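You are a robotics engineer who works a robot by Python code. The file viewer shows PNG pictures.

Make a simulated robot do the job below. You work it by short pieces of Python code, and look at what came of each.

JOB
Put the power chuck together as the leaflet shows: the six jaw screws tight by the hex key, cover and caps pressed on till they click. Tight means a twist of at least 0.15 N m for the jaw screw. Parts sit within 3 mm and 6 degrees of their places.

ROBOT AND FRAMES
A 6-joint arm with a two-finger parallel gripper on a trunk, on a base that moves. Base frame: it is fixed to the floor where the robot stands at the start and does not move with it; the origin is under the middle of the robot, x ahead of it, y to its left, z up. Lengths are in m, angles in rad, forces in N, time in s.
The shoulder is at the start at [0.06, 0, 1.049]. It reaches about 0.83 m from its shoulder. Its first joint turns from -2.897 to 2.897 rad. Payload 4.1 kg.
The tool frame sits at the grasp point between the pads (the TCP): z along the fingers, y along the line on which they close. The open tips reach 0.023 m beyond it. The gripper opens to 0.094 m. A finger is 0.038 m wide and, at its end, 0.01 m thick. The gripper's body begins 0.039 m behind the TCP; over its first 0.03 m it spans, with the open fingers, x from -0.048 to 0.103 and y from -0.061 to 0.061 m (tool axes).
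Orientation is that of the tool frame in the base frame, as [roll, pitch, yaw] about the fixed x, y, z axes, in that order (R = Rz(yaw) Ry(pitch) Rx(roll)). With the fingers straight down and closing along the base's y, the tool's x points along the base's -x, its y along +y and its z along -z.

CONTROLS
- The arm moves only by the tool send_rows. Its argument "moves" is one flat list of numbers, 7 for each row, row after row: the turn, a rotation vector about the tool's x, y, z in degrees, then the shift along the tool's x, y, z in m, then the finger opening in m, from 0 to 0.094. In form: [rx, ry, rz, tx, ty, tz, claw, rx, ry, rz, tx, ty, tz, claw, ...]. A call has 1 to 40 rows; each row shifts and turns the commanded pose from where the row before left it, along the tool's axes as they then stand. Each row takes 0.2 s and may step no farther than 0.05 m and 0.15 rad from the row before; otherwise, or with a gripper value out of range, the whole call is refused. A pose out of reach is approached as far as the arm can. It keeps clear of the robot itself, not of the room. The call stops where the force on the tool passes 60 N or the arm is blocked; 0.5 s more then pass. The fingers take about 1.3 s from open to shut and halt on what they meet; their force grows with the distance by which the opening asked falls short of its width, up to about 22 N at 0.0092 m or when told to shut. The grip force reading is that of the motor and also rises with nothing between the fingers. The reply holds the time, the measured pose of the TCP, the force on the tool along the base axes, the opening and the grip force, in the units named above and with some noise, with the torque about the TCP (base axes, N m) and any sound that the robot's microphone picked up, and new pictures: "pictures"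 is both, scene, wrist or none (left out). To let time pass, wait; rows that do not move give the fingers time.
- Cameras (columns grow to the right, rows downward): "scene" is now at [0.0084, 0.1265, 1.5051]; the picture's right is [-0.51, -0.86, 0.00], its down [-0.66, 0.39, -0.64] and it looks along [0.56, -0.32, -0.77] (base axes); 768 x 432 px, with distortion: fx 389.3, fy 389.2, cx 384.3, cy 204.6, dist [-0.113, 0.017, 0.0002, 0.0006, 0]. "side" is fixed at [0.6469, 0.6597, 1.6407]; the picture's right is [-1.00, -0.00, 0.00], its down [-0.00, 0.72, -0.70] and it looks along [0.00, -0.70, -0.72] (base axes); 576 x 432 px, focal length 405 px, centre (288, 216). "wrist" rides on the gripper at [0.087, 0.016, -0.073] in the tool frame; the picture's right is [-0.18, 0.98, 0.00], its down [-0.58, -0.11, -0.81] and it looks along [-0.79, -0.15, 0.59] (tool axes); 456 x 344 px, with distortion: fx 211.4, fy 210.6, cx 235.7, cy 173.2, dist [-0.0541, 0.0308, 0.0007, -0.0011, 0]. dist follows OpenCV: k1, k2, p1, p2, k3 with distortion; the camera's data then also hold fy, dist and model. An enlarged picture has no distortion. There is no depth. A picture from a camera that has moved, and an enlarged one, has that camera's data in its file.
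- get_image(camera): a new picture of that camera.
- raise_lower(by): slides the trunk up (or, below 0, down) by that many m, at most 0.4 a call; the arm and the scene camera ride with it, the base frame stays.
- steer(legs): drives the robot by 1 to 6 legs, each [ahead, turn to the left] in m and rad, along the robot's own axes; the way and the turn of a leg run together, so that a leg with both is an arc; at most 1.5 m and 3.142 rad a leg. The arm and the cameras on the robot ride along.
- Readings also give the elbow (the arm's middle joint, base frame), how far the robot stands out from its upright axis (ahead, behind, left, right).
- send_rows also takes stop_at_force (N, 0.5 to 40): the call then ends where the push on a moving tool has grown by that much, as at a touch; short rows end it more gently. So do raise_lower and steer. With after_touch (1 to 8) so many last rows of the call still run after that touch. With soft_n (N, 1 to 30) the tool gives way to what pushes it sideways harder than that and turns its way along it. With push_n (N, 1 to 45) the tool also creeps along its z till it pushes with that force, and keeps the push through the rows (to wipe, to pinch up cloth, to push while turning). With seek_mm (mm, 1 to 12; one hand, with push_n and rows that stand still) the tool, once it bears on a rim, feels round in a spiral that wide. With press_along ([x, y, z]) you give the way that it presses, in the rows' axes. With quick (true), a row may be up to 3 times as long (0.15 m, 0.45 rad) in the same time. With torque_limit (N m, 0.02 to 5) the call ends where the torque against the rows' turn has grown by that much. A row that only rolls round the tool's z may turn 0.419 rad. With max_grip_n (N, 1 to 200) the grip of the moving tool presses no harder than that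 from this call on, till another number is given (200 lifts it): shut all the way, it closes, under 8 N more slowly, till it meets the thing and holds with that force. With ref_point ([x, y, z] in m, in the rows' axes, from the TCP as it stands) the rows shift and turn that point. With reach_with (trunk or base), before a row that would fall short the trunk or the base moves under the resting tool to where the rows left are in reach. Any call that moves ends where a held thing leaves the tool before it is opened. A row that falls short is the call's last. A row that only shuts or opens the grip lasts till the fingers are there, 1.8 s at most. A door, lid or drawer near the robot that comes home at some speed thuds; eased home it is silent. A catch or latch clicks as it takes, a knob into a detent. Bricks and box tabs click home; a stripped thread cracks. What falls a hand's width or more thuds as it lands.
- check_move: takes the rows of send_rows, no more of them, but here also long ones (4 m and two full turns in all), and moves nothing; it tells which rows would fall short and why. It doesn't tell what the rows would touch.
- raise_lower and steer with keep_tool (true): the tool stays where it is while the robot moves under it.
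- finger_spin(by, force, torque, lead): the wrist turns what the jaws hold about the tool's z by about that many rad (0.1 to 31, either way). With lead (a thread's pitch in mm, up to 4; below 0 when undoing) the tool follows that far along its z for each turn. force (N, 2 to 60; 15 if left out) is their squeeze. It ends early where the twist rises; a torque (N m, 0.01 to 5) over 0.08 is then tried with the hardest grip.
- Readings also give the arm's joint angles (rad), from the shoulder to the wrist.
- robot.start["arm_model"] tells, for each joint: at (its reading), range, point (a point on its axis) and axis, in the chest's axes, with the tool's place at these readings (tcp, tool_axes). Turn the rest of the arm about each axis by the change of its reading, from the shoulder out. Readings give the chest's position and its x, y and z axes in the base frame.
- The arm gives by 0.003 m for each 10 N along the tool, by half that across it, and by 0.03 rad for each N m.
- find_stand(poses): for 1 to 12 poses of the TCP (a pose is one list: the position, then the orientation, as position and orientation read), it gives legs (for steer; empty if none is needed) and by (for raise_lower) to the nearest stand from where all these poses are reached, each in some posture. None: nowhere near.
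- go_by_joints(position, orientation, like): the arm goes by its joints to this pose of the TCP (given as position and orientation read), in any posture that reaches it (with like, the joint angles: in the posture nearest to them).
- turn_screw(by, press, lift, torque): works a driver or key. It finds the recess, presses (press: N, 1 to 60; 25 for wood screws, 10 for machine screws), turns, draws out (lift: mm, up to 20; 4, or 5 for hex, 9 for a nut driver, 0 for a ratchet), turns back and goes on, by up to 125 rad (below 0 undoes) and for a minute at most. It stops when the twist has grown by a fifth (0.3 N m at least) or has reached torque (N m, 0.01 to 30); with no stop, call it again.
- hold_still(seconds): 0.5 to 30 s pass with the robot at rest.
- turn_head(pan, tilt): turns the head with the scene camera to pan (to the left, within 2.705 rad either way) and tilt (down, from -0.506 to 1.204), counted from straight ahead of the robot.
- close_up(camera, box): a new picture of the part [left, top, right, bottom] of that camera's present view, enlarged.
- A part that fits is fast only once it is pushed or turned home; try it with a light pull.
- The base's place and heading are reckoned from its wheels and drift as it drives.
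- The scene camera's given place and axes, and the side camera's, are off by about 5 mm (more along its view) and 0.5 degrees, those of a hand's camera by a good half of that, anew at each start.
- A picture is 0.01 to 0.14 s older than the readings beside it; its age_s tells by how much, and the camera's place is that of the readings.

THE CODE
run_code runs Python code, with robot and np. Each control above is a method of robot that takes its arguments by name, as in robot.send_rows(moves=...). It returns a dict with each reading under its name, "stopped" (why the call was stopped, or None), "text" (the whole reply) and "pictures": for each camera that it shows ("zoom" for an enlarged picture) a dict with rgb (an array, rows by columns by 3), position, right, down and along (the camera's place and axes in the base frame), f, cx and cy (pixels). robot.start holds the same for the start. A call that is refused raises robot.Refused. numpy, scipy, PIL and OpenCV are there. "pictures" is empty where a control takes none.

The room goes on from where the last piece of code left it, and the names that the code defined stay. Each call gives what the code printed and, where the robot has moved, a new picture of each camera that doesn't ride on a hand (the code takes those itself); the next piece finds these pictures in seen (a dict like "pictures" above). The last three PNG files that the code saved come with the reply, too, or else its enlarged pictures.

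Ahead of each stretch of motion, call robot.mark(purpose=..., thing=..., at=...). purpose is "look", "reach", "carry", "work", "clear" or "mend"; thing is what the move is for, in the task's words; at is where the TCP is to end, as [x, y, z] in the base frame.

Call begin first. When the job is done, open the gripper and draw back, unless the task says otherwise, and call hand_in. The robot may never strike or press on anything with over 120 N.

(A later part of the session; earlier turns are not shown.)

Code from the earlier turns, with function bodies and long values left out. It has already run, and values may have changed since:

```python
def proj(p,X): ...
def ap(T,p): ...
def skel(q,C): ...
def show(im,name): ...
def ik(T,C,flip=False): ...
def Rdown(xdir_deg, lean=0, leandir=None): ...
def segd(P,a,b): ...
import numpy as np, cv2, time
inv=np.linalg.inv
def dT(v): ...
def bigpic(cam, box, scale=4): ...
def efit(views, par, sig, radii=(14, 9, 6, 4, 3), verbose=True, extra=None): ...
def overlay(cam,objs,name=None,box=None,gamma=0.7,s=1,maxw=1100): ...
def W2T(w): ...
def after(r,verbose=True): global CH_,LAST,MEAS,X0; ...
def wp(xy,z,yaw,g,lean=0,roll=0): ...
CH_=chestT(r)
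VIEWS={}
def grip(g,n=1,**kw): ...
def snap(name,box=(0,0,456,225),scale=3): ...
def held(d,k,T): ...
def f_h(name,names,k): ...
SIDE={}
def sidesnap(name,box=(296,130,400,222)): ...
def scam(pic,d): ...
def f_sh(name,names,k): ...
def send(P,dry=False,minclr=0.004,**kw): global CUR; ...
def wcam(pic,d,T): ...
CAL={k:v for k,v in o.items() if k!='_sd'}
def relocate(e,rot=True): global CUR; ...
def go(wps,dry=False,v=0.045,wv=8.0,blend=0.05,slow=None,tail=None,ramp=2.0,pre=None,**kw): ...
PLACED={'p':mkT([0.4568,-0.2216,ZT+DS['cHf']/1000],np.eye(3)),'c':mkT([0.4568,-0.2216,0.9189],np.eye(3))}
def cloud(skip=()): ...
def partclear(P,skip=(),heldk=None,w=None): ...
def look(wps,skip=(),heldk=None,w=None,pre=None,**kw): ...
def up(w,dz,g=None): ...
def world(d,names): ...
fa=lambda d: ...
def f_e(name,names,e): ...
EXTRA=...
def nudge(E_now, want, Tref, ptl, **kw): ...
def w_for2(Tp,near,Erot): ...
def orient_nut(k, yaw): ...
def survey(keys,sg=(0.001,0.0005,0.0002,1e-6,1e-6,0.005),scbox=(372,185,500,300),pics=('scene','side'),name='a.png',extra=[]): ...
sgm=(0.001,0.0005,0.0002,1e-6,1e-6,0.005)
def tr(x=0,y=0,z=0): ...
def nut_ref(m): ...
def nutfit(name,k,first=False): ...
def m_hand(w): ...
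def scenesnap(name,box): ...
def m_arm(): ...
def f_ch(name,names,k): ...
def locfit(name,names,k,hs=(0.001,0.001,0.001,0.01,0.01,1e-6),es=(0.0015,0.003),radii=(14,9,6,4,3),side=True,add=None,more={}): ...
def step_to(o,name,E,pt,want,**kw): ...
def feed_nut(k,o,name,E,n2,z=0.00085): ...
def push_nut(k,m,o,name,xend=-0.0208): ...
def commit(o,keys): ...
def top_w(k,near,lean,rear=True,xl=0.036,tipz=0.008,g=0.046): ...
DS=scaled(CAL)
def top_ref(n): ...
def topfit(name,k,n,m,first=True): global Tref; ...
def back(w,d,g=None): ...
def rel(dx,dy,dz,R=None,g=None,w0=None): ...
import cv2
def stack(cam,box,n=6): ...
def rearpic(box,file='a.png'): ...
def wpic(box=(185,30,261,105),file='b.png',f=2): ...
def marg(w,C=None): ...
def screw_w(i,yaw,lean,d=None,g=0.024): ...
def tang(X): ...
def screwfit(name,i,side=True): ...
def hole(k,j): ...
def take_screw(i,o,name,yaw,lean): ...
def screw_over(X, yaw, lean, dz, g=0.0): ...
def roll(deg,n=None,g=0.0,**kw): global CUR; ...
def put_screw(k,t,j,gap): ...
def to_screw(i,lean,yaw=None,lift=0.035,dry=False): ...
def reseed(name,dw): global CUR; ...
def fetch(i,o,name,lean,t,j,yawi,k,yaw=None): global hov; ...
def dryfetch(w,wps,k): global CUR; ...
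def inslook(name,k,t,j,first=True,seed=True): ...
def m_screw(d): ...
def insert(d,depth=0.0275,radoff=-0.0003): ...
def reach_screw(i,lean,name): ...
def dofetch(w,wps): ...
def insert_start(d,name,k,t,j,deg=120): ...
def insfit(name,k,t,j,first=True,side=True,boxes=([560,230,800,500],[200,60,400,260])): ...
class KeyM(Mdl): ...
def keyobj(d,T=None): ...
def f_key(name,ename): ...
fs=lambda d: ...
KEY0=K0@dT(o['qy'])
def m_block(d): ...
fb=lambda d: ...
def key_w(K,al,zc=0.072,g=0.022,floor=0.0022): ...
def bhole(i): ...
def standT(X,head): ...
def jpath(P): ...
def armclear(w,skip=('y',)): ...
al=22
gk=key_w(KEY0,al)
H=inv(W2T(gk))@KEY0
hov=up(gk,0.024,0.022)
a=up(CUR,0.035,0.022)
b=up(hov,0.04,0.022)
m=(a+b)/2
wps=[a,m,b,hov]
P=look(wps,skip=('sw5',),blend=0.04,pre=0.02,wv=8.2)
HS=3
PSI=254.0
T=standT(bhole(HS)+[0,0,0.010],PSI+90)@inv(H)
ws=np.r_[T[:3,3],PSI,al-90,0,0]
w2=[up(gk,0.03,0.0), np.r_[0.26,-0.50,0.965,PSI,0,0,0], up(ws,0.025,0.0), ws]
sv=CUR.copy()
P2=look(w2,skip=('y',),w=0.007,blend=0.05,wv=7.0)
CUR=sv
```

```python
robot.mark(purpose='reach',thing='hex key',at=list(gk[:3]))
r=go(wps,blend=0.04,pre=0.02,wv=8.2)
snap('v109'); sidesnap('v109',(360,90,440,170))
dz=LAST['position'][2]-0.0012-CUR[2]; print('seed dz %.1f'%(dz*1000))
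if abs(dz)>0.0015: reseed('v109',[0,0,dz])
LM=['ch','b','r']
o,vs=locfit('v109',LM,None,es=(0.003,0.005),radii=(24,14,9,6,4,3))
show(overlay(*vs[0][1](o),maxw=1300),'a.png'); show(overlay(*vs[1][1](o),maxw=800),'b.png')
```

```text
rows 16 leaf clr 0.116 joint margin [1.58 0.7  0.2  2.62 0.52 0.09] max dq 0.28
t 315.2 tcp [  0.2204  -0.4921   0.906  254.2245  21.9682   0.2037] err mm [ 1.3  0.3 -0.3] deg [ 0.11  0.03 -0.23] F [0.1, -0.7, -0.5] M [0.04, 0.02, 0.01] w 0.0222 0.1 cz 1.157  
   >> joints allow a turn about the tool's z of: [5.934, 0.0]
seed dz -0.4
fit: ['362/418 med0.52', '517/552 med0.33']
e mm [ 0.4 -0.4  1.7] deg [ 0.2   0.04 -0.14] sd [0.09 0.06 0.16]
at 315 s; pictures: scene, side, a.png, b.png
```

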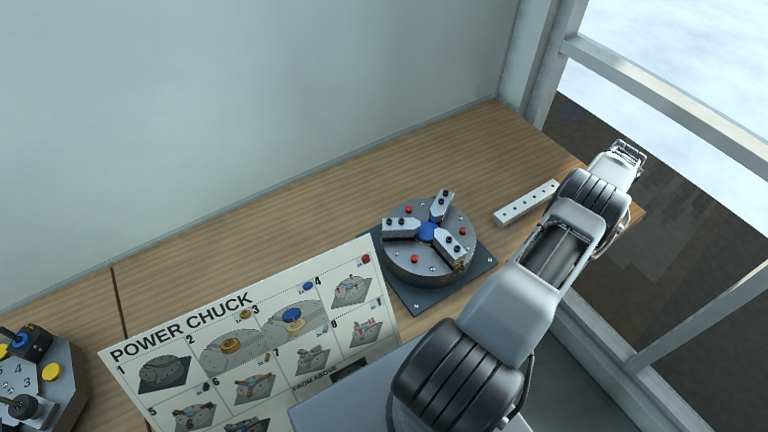

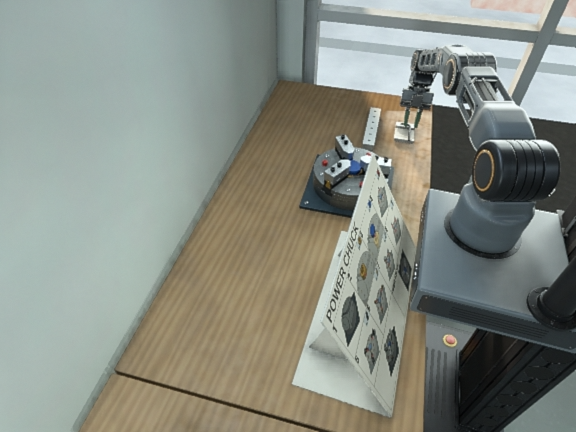

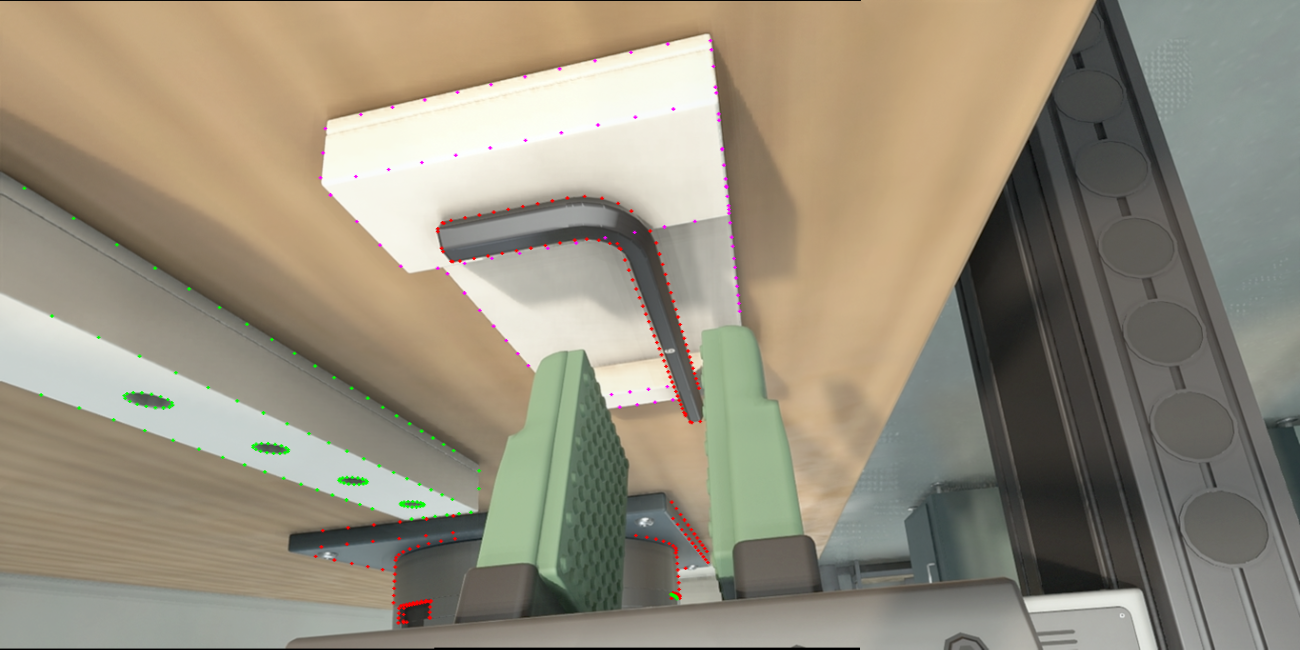

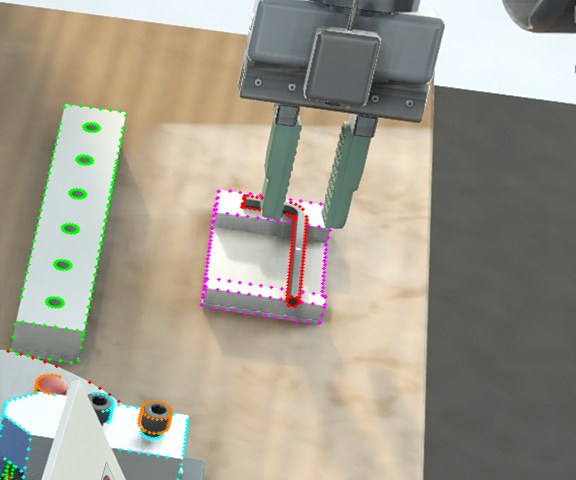

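```python
E109=o['ev109'].copy()
SW=['sw%d'%i for i in range(6)]; SWH={'sw0':('tC',1),'sw1':('tC',0),'sw2':('tA',1),'sw3':('tA',0),'sw4':('tB',1),'sw5':('tB',0)}
sgt=(0.001,0.0005,0.0003,0.005,0.005,0.005); sgs=(0.001,0.001,0.001,0.01,0.01,1e-6)
sgd={k:sgs for k in SW}; sgd.update({k:sgt for k in ('tA','tB','tC')}); sgd.update({k:sgm for k in ('mA','mB','mC')})
oS=survey(list(sgd),sgd,scbox=(372,175,500,300))
for k in SW: print(k,((PLACED[k][:3,3]-hole(*SWH[k]))*1000).round(1))
relocate(E109,rot=False)
w=gk.copy(); w[6]=0.016; w[3:6]=CUR[3:6]; print((w-CUR)[:3]*1000)
robot.mark(purpose='reach',thing='hex key',at=list(w[:3]))
r=go([w],v=0.02,tail=[0.016])
snap('v110'); sidesnap('v110',(360,90,440,170))
o,vs=locfit('v110',LM,None,es=(0.003,0.005),radii=(24,14,9,6,4,3))
show(overlay(*vs[0][1](o),maxw=1300),'c.png')
```

```text
fit: ['1142/1226 med0.28', '925/990 med0.38']
sw0 dq [0.23 0.49 0.13] [0.07 0.04 0.  ] r 59.0 z 70.5
sw1 dq [ 0.04  0.67 -0.06] [-0.01 -0.   -0.  ] r 84.9 z 71.9
sw2 dq [-0.08 -0.29 -0.  ] [ 0.11  0.01 -0.  ] r 61.6 z 71.3
sw3 dq [ 0.01  0.22 -0.3 ] [ 0.09  0.07 -0.  ] r 87.7 z 71.8
sw4 dq [-0.19 -0.75 -0.12] [0.12 0.03 0.  ] r 60.0 z 71.2
sw5 dq [-0.64 -0.24  0.12] [0.13 0.   0.  ] r 86.1 z 72.0
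tA dq [0.23 0.02 0.17] [ 0.01 -0.26 -0.01] r 101.5 z 40.3
tB dq [ 0.01 -0.17  0.11] [0.16 0.   0.11] r 100.5 z 40.4
tC dq [0.03 0.04 0.03] [-0.09  0.01 -0.02] r 100.5 z 40.5
mA dq [-0.09 -0.29 -0.01] [ 0.    0.   -0.06] r 101.2 z 0.2
mB dq [ 0.1   0.39 -0.05] [-0.    0.   -0.01] r 102.2 z 0.1
mC dq [ 0.14  0.37 -0.02] [-0.    0.    0.13] r 100.0 z -0.0
sw0 [0.2 0.5 3.1]
sw1 [0.1 0.7 4.4]
sw2 [0.8 0.7 3.9]
sw3 [0.7 0.9 4.5]
sw4 [-0.5 -0.2  3.7]
sw5 [-0.6 -0.   4.5]
[ -2.5109  -0.1683 -22.2402]
t 316.2 tcp [  0.2189  -0.4938   0.8846 254.2569  21.9963   0.1671] err mm [ 1.8 -1.5  2.2] deg [ 0.06  0.   -0.26] F [1.4, -0.7, 1.3] M [0.0, -0.01, -0.01] w 0.0163 0.0 cz 1.157  
   >> joints allow a turn about the tool's z of: [5.934, 0.0]
fit: ['254/310 med0.44', '510/536 med0.33']
e mm [ 0.4 -0.3 -0.6] deg [ 0.15  0.1  -0.15] sd [0.11 0.06 0.15]
at 316 s; pictures: scene, side, a.png, b.png, c.png
```

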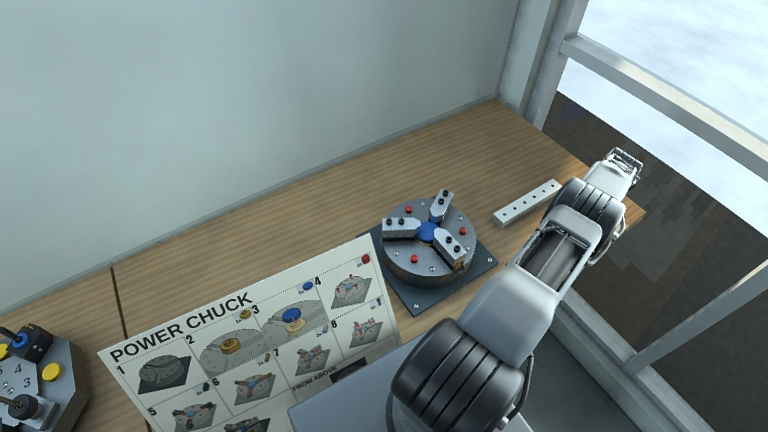

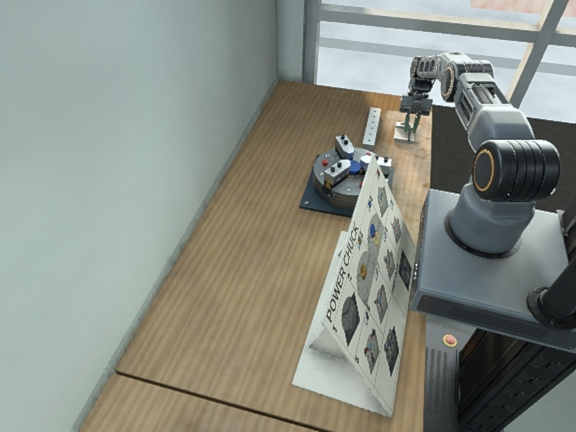

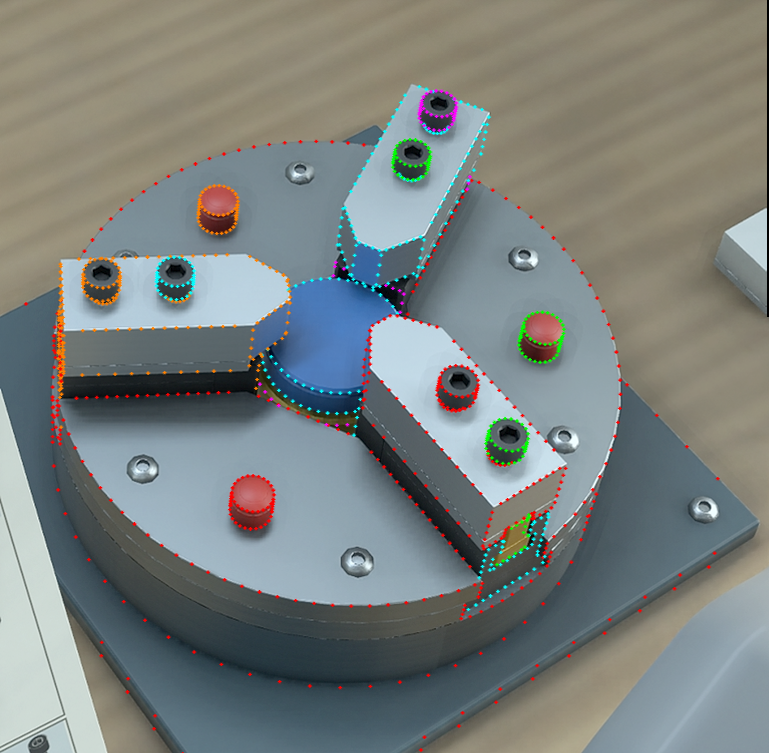

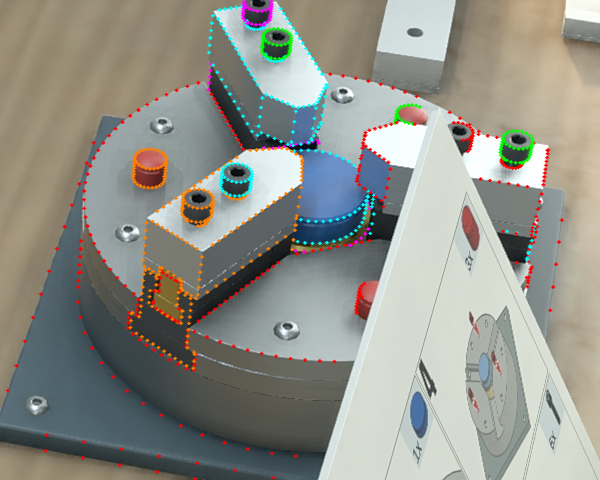

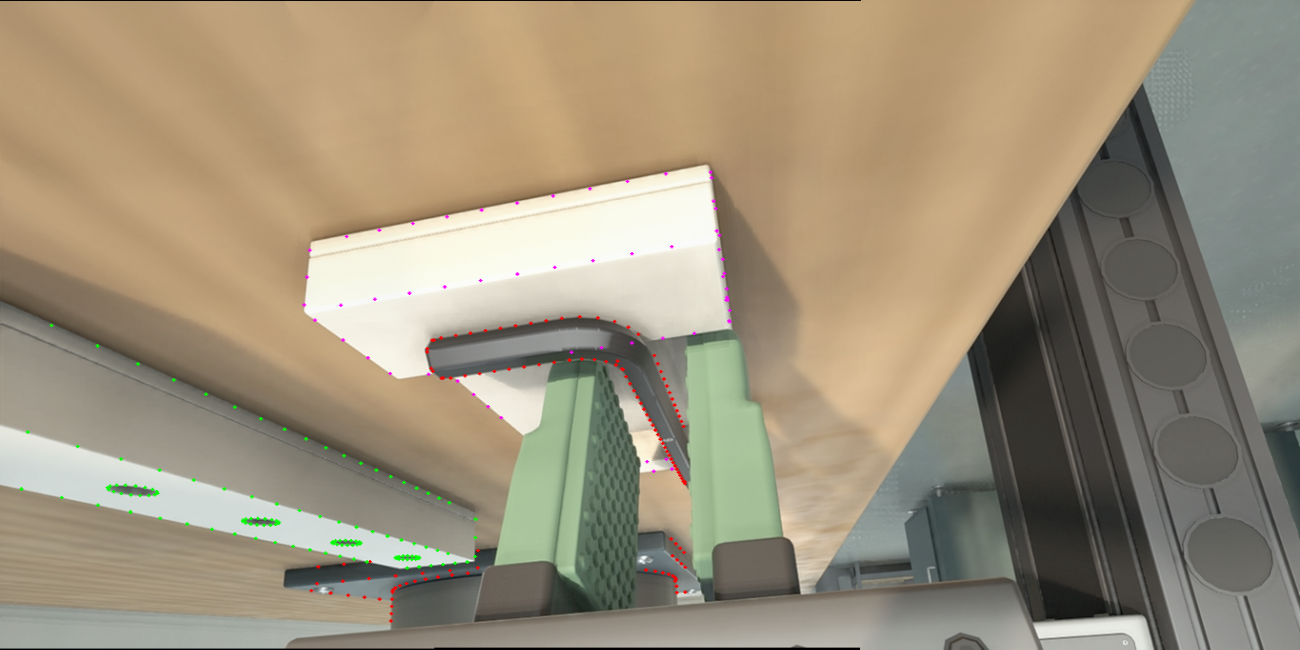

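```python
relocate(o['ev110'],rot=False)
r=grip(0.0,max_grip_n=14)
CAL['H0']=inv(W2T(CUR))@KEY0; CAL['h']=np.zeros(6); del PLACED['y']
snap('v111'); sidesnap('v111',(360,90,440,170))
o,vs=locfit('v111',LM,'y',hs=(0.0005,0.0005,0.0005,0.01,0.01,0.2),es=(0.001,0.004),radii=(24,14,9,6,4,3))
show(overlay(*vs[0][1](o),box=[350,200,850,600],s=2),'a.png')
```

```text
t 317.4 tcp [  0.2188  -0.4939   0.8842 254.2663  22.0158   0.178 ] err mm [ 1.6 -0.9  1.5] deg [ 0.07 -0.02 -0.27] F [-0.2, 0.7, 0.3] M [0.0, 0.01, -0.03] w 0.0062 17.8 cz 1.157  
   >> mean force: [0.14, 0.04, 0.15] | joints allow a turn about the tool's z of: [5.934, 0.0]
fit: ['230/262 med0.32', '486/512 med0.33']
e mm [ 0.1 -0.   0.2] deg [ 0.04  0.03 -0.08] sd [0.09 0.06 0.17] h mm [0.2 0.2 0. ] deg [-0.17 -0.04 -0.56] sd [0.2  0.33 0.22]
at 317 s; pictures: scene, side, a.png
```

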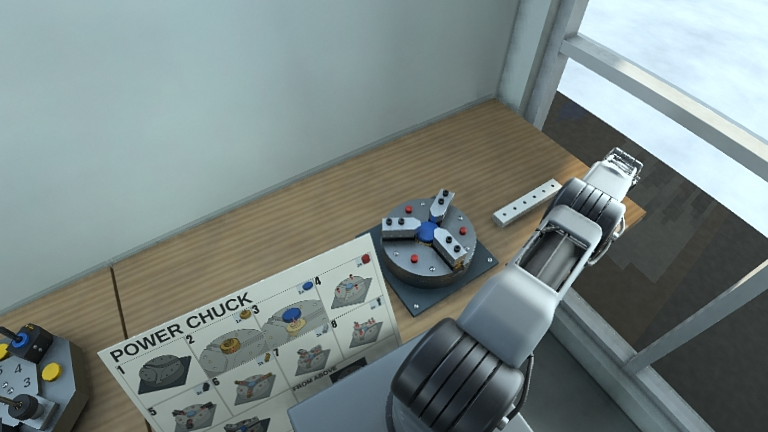

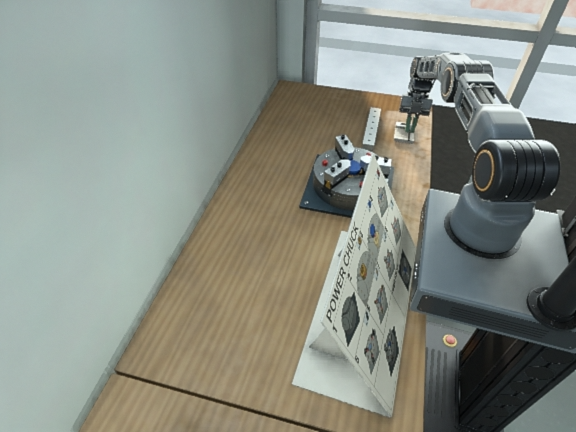

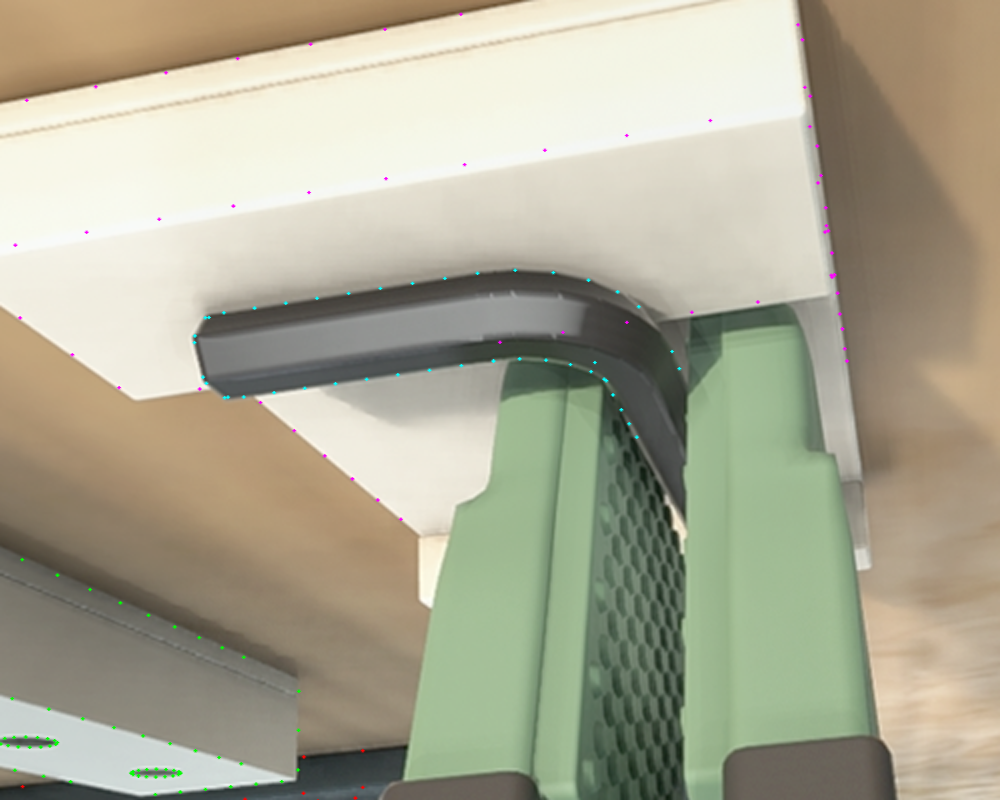

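```python
CAL['h']=o['h']; H=CAL['H0']@dT(CAL['h']); HK1=H.copy()
Rt=Rdown(PSI,al-90); print('key axis when upright',np.degrees((Rt@H[:3,2])[:2]))
c=bhole(HS)+[0,0,0.009]-Rt@H[:3,3]; ws=np.r_[c,PSI,al-90,0,0]; ws[:3]-=0.002*tang(ws)
w2=[up(CUR,0.03,0.0), np.r_[0.265,-0.50,0.965,PSI-8,-5,0,0], np.r_[0.31,-0.507,0.968,PSI-10,-40,0,0], up(ws,0.025,0.0), ws]
P2=look(w2,w=0.007,blend=0.05,wv=6.5); jpath(P2); print([float(armclear(x)) for x in P2])
print('tip z',np.array([ap(W2T(x)@H,[0,0,0])[2] for x in P2]).round(3))
```

```text
key axis when upright [0.0141 0.1779]
rows 18 leaf clr 0.161 joint margin [1.58 0.67 0.61 0.56 0.53 0.08] max dq 0.33
parts ((0.0097, 'r', 4, 0), 0.353)
[  0.217  -0.493   0.893 253.976  22.      0.      0.   ] [ 1.28  1.39  0.64  0.09  1.48 -2.92]
[  0.223  -0.494   0.917 253.047  18.854   0.      0.   ] [ 1.27  1.27  0.79  0.09  1.39 -2.9 ]
[  0.233  -0.495   0.93  251.317  12.998   0.      0.   ] [ 1.25  1.16  0.96  0.08  1.24 -2.85]
[  0.244  -0.497   0.941 249.587   7.142   0.      0.   ] [ 1.22  1.07  1.09  0.05  1.1  -2.78]
[  0.254  -0.498   0.953 247.859   1.286   0.      0.   ] [ 1.19  1.    1.2   0.01  0.97 -2.7 ]
[  0.264  -0.5     0.961 246.467  -4.657   0.      0.   ] [ 1.16  0.94  1.29 -0.05  0.85 -2.61]
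[  0.272  -0.501   0.965 245.69  -10.71    0.      0.   ] [ 1.13  0.89  1.37 -0.15  0.73 -2.49]
[  0.28   -0.502   0.966 245.325 -16.805   0.      0.   ] [ 1.09  0.86  1.44 -0.28  0.61 -2.34]
[  0.288  -0.504   0.967 244.977 -22.901   0.      0.   ] [ 1.06  0.84  1.5  -0.48  0.52 -2.13]
[  0.296  -0.505   0.967 244.629 -28.998   0.      0.   ] [ 1.03  0.83  1.55 -0.74  0.46 -1.85]
[  0.304  -0.506   0.968 244.349 -35.096   0.      0.   ] [ 0.99  0.83  1.59 -1.05  0.44 -1.53]
[  0.311  -0.507   0.968 244.911 -41.168   0.      0.   ] [ 0.96  0.83  1.63 -1.36  0.46 -1.21]
[  0.318  -0.508   0.968 246.518 -47.051   0.      0.   ] [ 0.94  0.84  1.66 -1.64  0.51 -0.95]
[  0.324  -0.509   0.968 248.572 -52.801   0.      0.   ] [ 0.92  0.86  1.69 -1.88  0.57 -0.73]
[  0.33   -0.51    0.968 250.626 -58.551   0.      0.   ] [ 0.9   0.88  1.72 -2.06  0.66 -0.57]
[  0.336  -0.511   0.967 252.679 -64.302   0.      0.   ] [ 0.89  0.91  1.73 -2.21  0.76 -0.45]
[  0.34   -0.511   0.953 254.    -68.      0.      0.   ] [ 0.88  0.96  1.72 -2.29  0.85 -0.37]
[  0.34   -0.511   0.943 254.    -68.      0.      0.   ] [ 0.88  0.99  1.71 -2.3   0.86 -0.35]
[0.093, 0.119, 0.135, 0.148, 0.161, 0.168, 0.168, 0.163, 0.158, 0.153, 0.146, 0.138, 0.118, 0.1, 0.083, 0.066, 0.048, 0.043]
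tip z [0.875 0.895 0.902 0.907 0.913 0.916 0.915 0.911 0.908 0.906 0.904 0.902 0.901 0.901 0.902 0.902 0.889 0.879]
at 317 s; pictures: none, as the robot has not moved
```

```python
robot.mark(purpose='carry',thing='hex key',at=list(ws[:3]-[0,0,0.027]))
r=go(w2,blend=0.05,wv=6.5); print(LAST['joint angles'])
snap('v112',(0,0,456,260)); sidesnap('v112',(340,70,430,170))
o,vs=locfit('v112',LM,'y',hs=(0.0003,0.0003,0.0003,0.005,0.003,0.1),es=(0.003,0.008),radii=(30,20,14,9,6,4,3),side=False)
def keytip(o,name,X):
    Th=held(o,'y',W2T(CUR)@dT(o['e'+name]))[1]; d=Th[:3,3]-X; tg=tang(X); rad=np.array([tg[1],-tg[0],0])
    print('tip-target mm',(d*1000).round(2),'tang %.2f rad %.2f'%(d@tg*1000,d@rad*1000),'tilt',np.degrees(Th[:2,2]).round(2),'head',np.degrees(np.arctan2(Th[1,0],Th[0,0])).round(1)); return d,Th
d,Th=keytip(o,'v112',bhole(HS))
show(overlay(*vs[0][1](o),maxw=1300),'a.png'); show(SIDE['v112'][0]['rgb'],'b.png')
```

```text
rows 18 leaf clr 0.161 joint margin [1.58 0.67 0.61 0.56 0.53 0.08] max dq 0.33
t 321.4 tcp [  0.3415  -0.5101   0.9441 253.0894 -67.6932   1.1481] err mm [1.5 1.1 1.6] deg [ 0.3  -0.3   0.35] F [0.7, -0.2, -0.1] M [-0.01, 0.0, 0.01] w 0.0062 18.1 cz 1.157  
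   >> joints allow a turn about the tool's z of: [3.316, -2.618]
[0.876, 0.986, 0.0, 1.709, -2.304, 0.85, -0.346]
fit: ['155/166 med0.36']
e mm [ 0.4 -0.2 -1.2] deg [ 0.05 -0.14  0.22] sd [0.53 0.41 0.47] h mm [ 0.2  0.1 -0.1] deg [-0.06 -0.04 -0.52] sd [0.19 0.26 0.23]
tip-target mm [-1.21  0.5   9.68] tang -1.09 rad -0.72 tilt [-0.27  0.  ] head -16.6
at 321 s; pictures: scene, side, a.png, b.png
```

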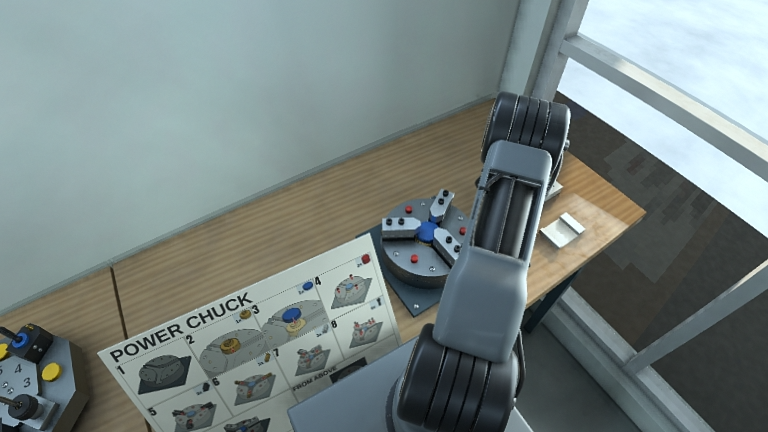

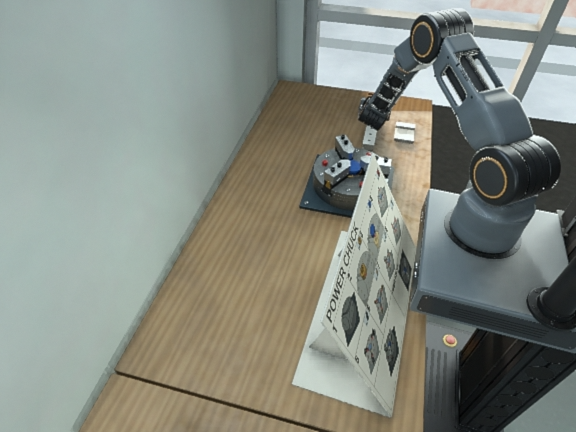

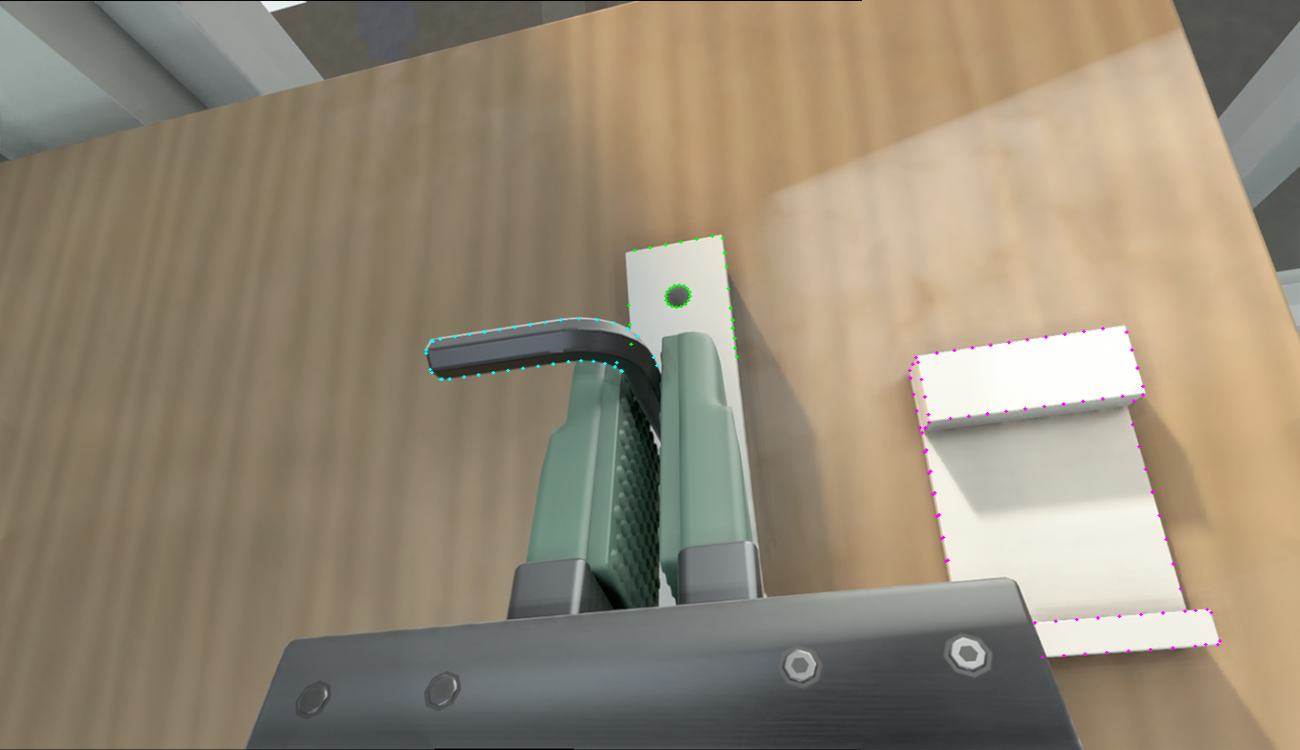

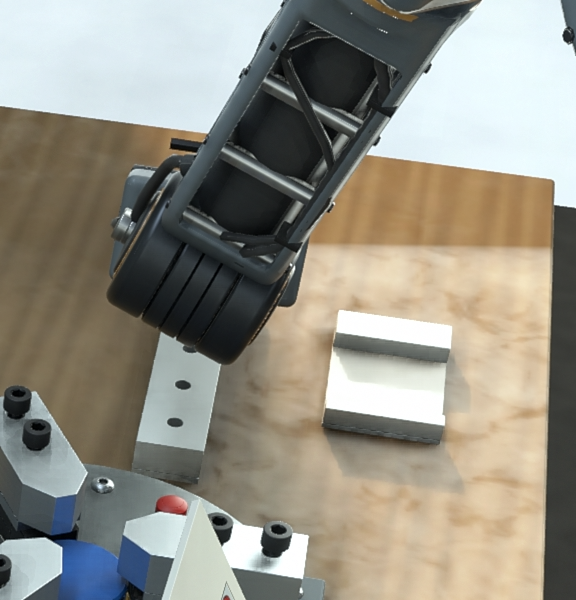

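```python
CAL['h']=o['h']
w1=CUR.copy(); w1[:3]+=np.array([0,0,0.0025])-d; z0=w1[2]-0.0025
zs=[0,-0.002,-0.005,-0.010,-0.015,-0.019,-0.0225]
r=send(np.array([(CUR+w1)/2]+[up(w1,z,0.0) for z in zs]),stop_at_force=3); print(r['stopped'],'depth',(CUR[2]-z0)*1000)
snap('v113',(0,0,456,260))
o,vs=locfit('v113',LM,'y',hs=(0.0003,0.0003,0.0003,0.005,0.003,0.1),es=(0.003,0.008),radii=(30,20,14,9,6,4,3),side=False)
d,Th=keytip(o,'v113',bhole(HS))
show(overlay(*vs[0][1](o),maxw=1300),'a.png')
```

```text
rows 8 leaf clr 0.153 joint margin [1.99 0.98 0.87 0.54 1.13 2.65] max dq 0.01
t 323.5 tcp [  0.3427  -0.511    0.916  253.2147 -67.6365   0.9349] err mm [1.5 0.7 3.1] deg [ 0.21 -0.36  0.3 ] F [-0.5, 0.2, 0.0] M [0.01, 0.01, 0.04] w 0.0056 13.1 cz 1.157  
   >> joints allow a turn about the tool's z of: [3.316, -2.618]
None depth -20.000000000000018
fit: ['119/163 med0.29']
e mm [ 1.2  0.9 -0.7] deg [ 0.03 -0.14  0.17] sd [0.46 0.24 0.31] h mm [ 0.4  0.2 -0.1] deg [-0.13  0.03 -2.29] sd [0.23 0.28 0.3 ]
tip-target mm [ -1.2   -0.41 -19.45] tang -1.26 rad 0.17 tilt [-0.13  0.03] head -18.3
at 324 s; pictures: scene, side, a.png
```

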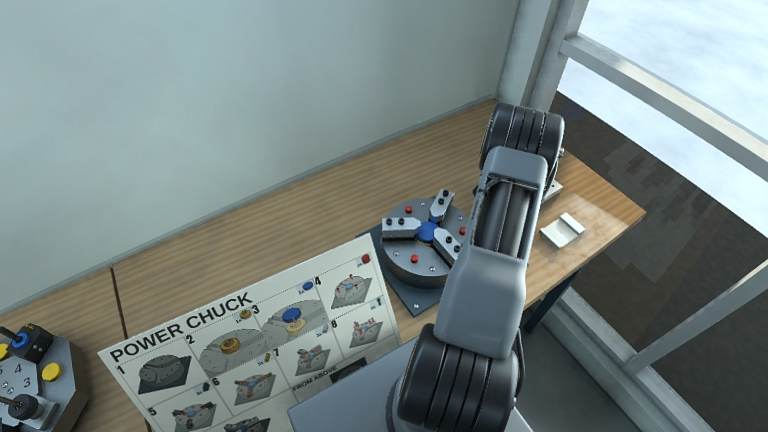

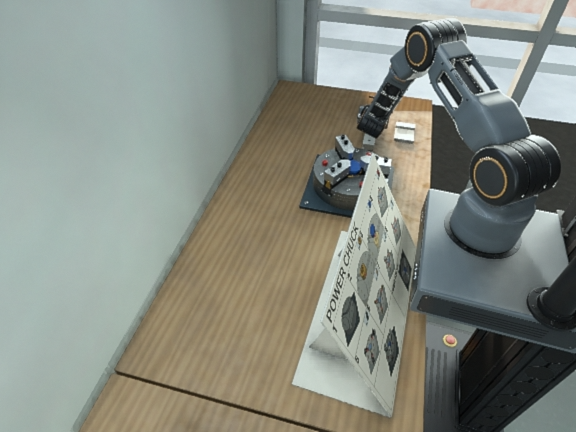

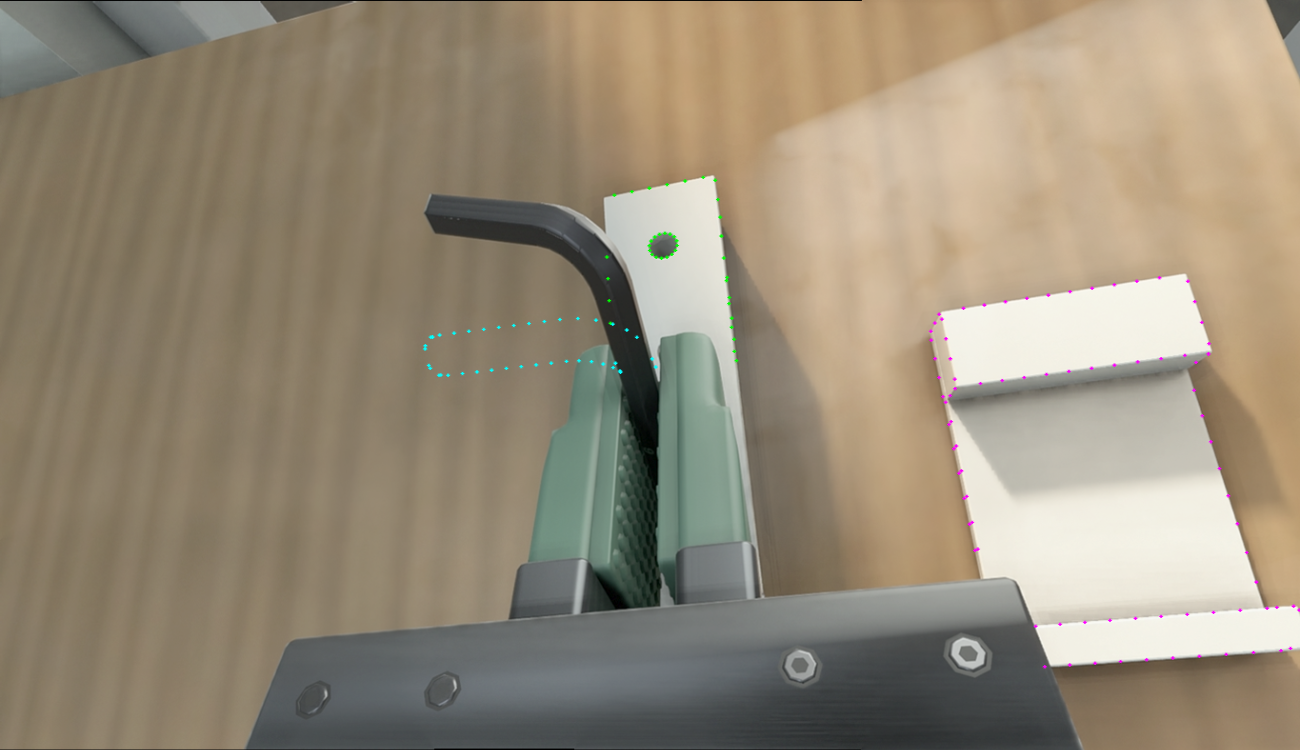

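```python
E113=o['ev113'].copy()
KP=bigpic('wrist',[130,50,280,225],6); show(np.clip(255*(KP['rgb']/255.)**0.6,0,255).astype(np.uint8),'a.png')
show(bigpic('side',[345,85,415,160],6)['rgb'],'b.png'); show(bigpic('scene',[500,130,600,230],6)['rgb'],'c.png'); print(KP['rgb'].shape)
```

```text
(1058, 906, 3)
at 324 s; pictures: a.png, b.png, c.png
```

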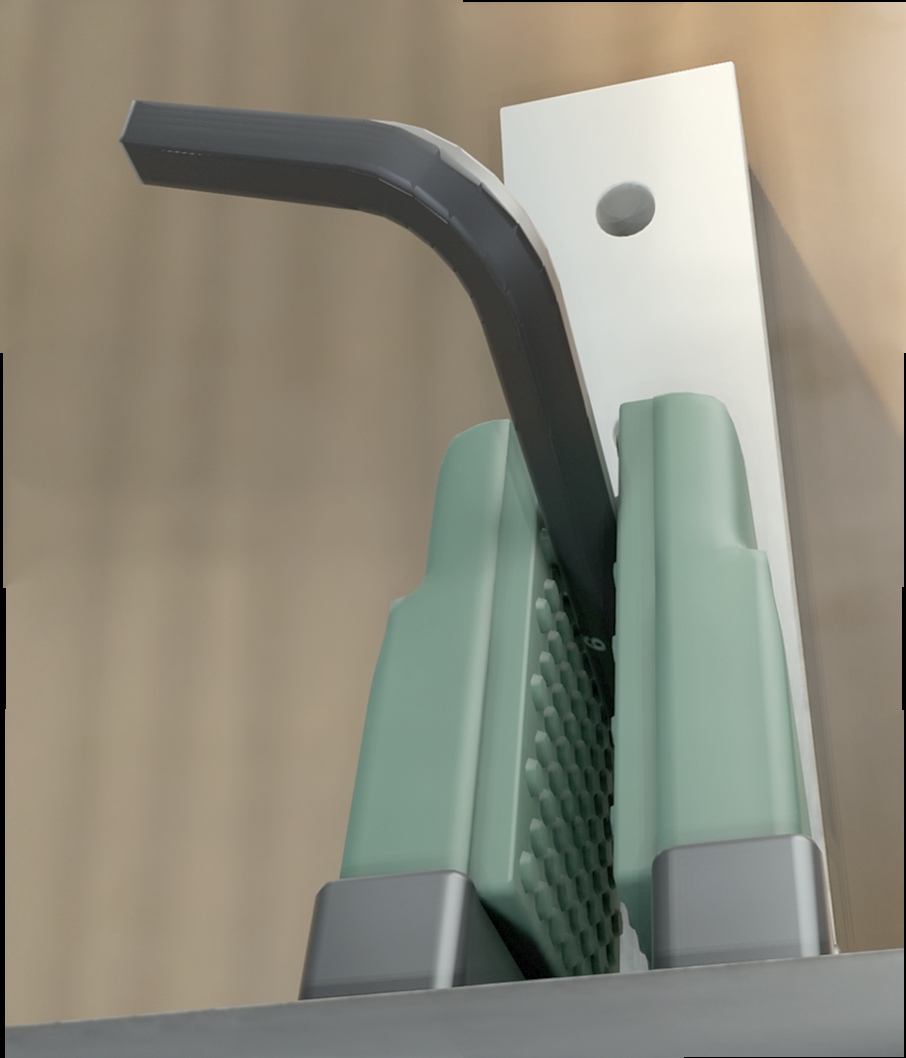

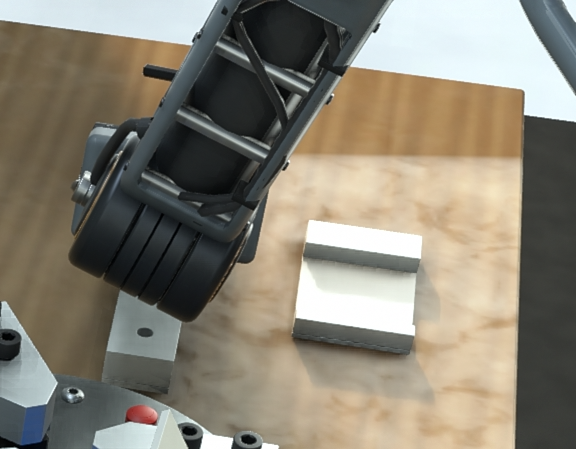

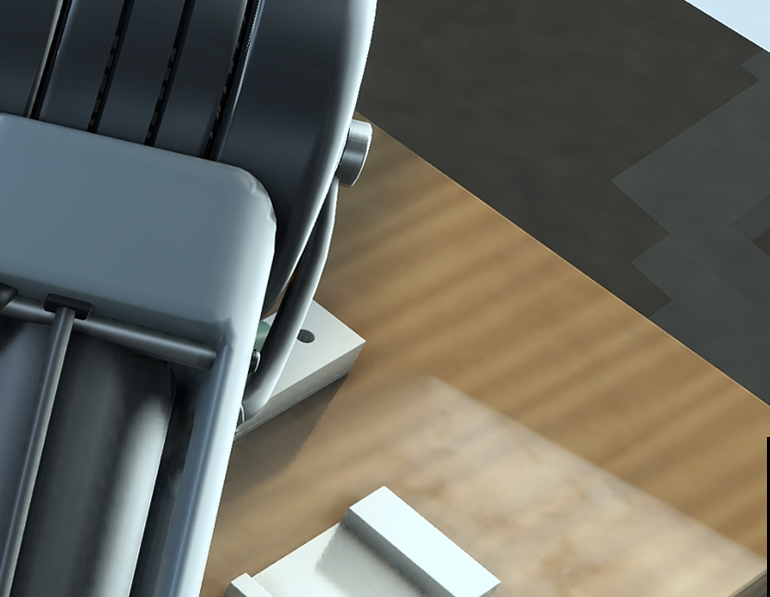

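```python
from scipy.optimize import least_squares
Tn=VIEWS['v113'][1]@dT(E113); camw=wcam(KP,CAL,Tn); PSb=bigpic('side',[345,85,415,160],6); cams=scam(PSb,CAL)
L_,S_,R_=DS['yL']/1000,DS['yS']/1000,DS['yR']/1000
def pj(c,X): return np.array(proj(c,np.atleast_2d(X))).reshape(-1)[:2]
print(pj(camw,ap(Tn@HK1,[S_,0,L_])))
def res(p):
    Hn=HK1@dT(p[:6]); T=Tn@Hn; r=[]
    r+=list(pj(camw,ap(T,[S_,0,L_]))-[135,142]); r+=list(pj(cams,ap(T,[S_,0,L_]))-[145,71])
    r+=list((pj(camw,ap(T,[R_*(1-0.707),0,L_-R_*(1-0.707)]))-[468,203])*0.3)
    r+=list(pj(camw,ap(T,[0,0,p[6]]))-[558,440]); r+=list(pj(camw,ap(T,[p[7],0,L_]))-[300,157])
    r+=[ap(Hn,[0,0,0.04])[1]*1e4,ap(Hn,[0,0,0.07])[1]*1e4]; return np.array(r)
for x0 in ([0,0,0,0,0,0],[0,0.02,0,0.5,0,-0.4],[0,-0.02,0.01,0,0,-0.4]):
    s=least_squares(res,np.r_[x0,0.06,0.015],x_scale=[1e-3]*3+[0.01]*3+[1e-3]*2); Hn=HK1@dT(s.x[:6]); T=Tn@Hn
    print(round(s.cost,1),(s.x[:3]*1000).round(1),np.degrees(s.x[3:6]).round(1),s.x[6:],'tip-hole',((T[:3,3]-bhole(HS))*1000).round(1),'axis',T[:3,2].round(3))
CAL['H0']=Hn; CAL['h']=np.zeros(6); VIEWS['k113']=(KP,Tn,VIEWS['v113'][2]); SIDE['k113']=(PSb,Tn,VIEWS['v113'][2])
fw_=f_h('k113',['b'],'y'); fs_=f_sh('k113',['b','r'],'y')
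show(overlay(*fw_(CAL),maxw=1000),'a.png'); show(overlay(*fs_(CAL),box=[100,30,300,200],s=4),'b.png')
```

```text
[150.71   455.6527]
10.0 [ 0.2 26.3 21.4] [ 22.6   5.1 -25.2] [0.0679 0.0158] tip-hole [ 6.3 24.8  2. ] axis [-0.115 -0.372  0.921]
10.0 [ 0.2 26.3 21.4] [ 22.6   5.1 -25.2] [0.0679 0.0158] tip-hole [ 6.3 24.8  2. ] axis [-0.115 -0.372  0.921]
10.0 [ 0.2 26.3 21.4] [ 22.6   5.1 -25.2] [0.0679 0.0158] tip-hole [ 6.3 24.8  2. ] axis [-0.115 -0.372  0.921]
at 324 s; pictures: a.png, b.png
```

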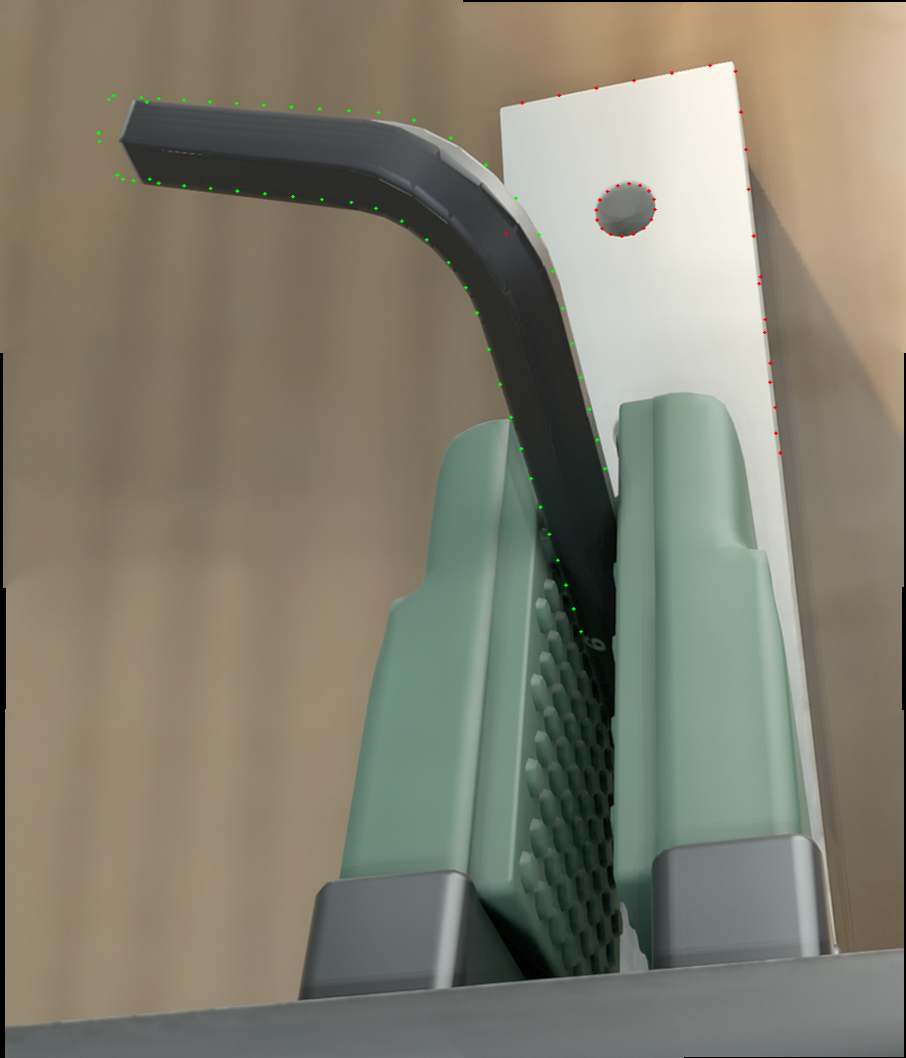

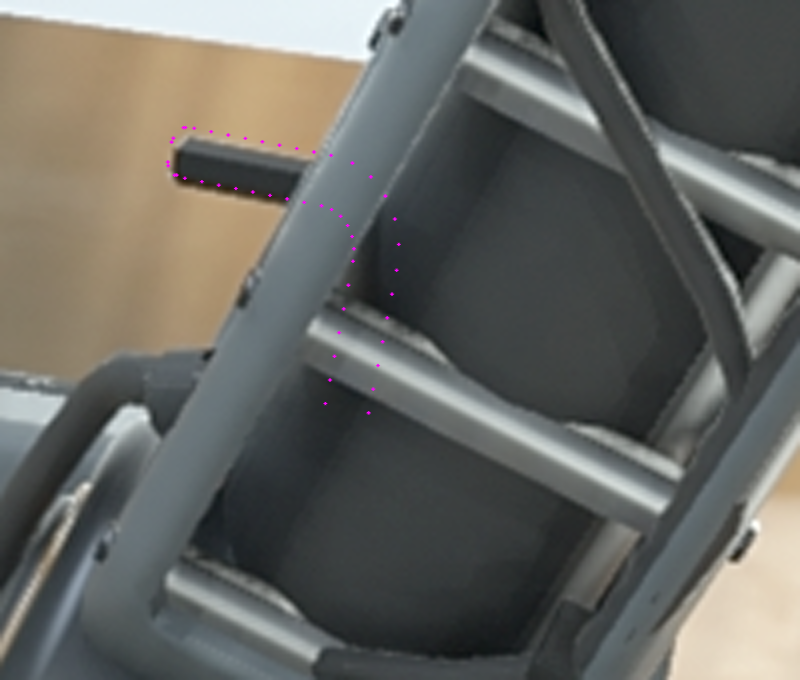

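```python
def res(p):
    Hn=HK1@dT(p[:6]); T=Tn@Hn; r=[]
    r+=list(pj(camw,ap(T,[S_,0,L_]))-[153,143]); r+=list(pj(cams,ap(T,[S_,0,L_]))-[146,71.5])
    r+=list((pj(camw,ap(T,[R_*(1-0.707),0,L_-R_*(1-0.707)]))-[468,207])*0.3)
    r+=list(pj(camw,ap(T,[0,0,p[6]]))-[558,440]); r+=list(pj(camw,ap(T,[p[7],0,L_]))-[300,160])
    r+=[ap(Hn,[0,0,0.04])[1]*1e4,ap(Hn,[0,0,0.07])[1]*1e4]; return np.array(r)
s=least_squares(res,s.x,x_scale=[1e-3]*3+[0.01]*3+[1e-3]*2); Hn=HK1@dT(s.x[:6]); CAL['H0']=Hn
def maskbox(pic,box):
    p=dict(pic); im=pic['rgb'].copy(); m=np.zeros(im.shape[:2],bool); m[box[1]:box[3],box[0]:box[2]]=1
    im[~m]=cv2.blur(im,(61,61))[~m]; p['rgb']=im; return p
PSm=maskbox(PSb,(130,55,172,90)); SIDE['k113']=(PSm,Tn,VIEWS['v113'][2]); fs_=f_sh('k113',[],'y')
def keyinfo(H,T):
    K=T@H; z=H[:3,2]; print('in hand: tip',(H[:3,3]*1000).round(1),'axis',z.round(3),'short',H[:3,0].round(3))
    print('  world: tip-hole',((K[:3,3]-bhole(HS))*1000).round(1),'axis',K[:3,2].round(3))
    t=np.linspace(0,0.091,92); P=ap(H,np.c_[0*t,0*t,t]); ins=(abs(P[:,0])<0.019)&(P[:,2]<0.023)&(P[:,2]>-0.035); print('  in pads from',(t[ins][[0,-1]]*1000).round(0),(P[ins][[0,-1]]*1000).round(1).tolist())
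o=efit([(KP,fw_),(PSm,fs_)],dict(CAL),{'h':[0.002,0.002,0.002,0.03,0.01,0.05]},radii=(20,14,9,6,4,3))
Hn=CAL['H0']@dT(o['h']); keyinfo(Hn,Tn); keyinfo(HK1,Tn); print((o['_sd']['h']*1000).round(2))
show(overlay(*fw_(o),maxw=1000),'a.png'); show(overlay(*fs_(o),box=[100,30,300,200],s=4),'b.png')
```

```text
fit: ['83/95 med0.35', '23/48 med0.34']
in hand: tip [-43.2  -0.1   6.1] axis [0.999 0.007 0.041] short [-0.014 -0.874  0.487]
  world: tip-hole [ 6.9 27.6  2.3] axis [-0.123 -0.396  0.91 ]
  in pads from [25. 62.] [[-18.2, 0.1, 7.1], [18.8, 0.3, 8.7]]
in hand: tip [-52.3   0.2  41.3] axis [ 0.926  0.001 -0.377] short [ 0.004 -1.     0.009]
  world: tip-hole [ -1.4  -0.4 -19.4] axis [-0.003  0.001  1.   ]
  in pads from [49. 77.] [[-6.9, 0.2, 22.9], [19.0, 0.2, 12.3]]
[0.57 0.6  0.21 4.4  4.5  4.7 ]
at 324 s; pictures: a.png, b.png
```

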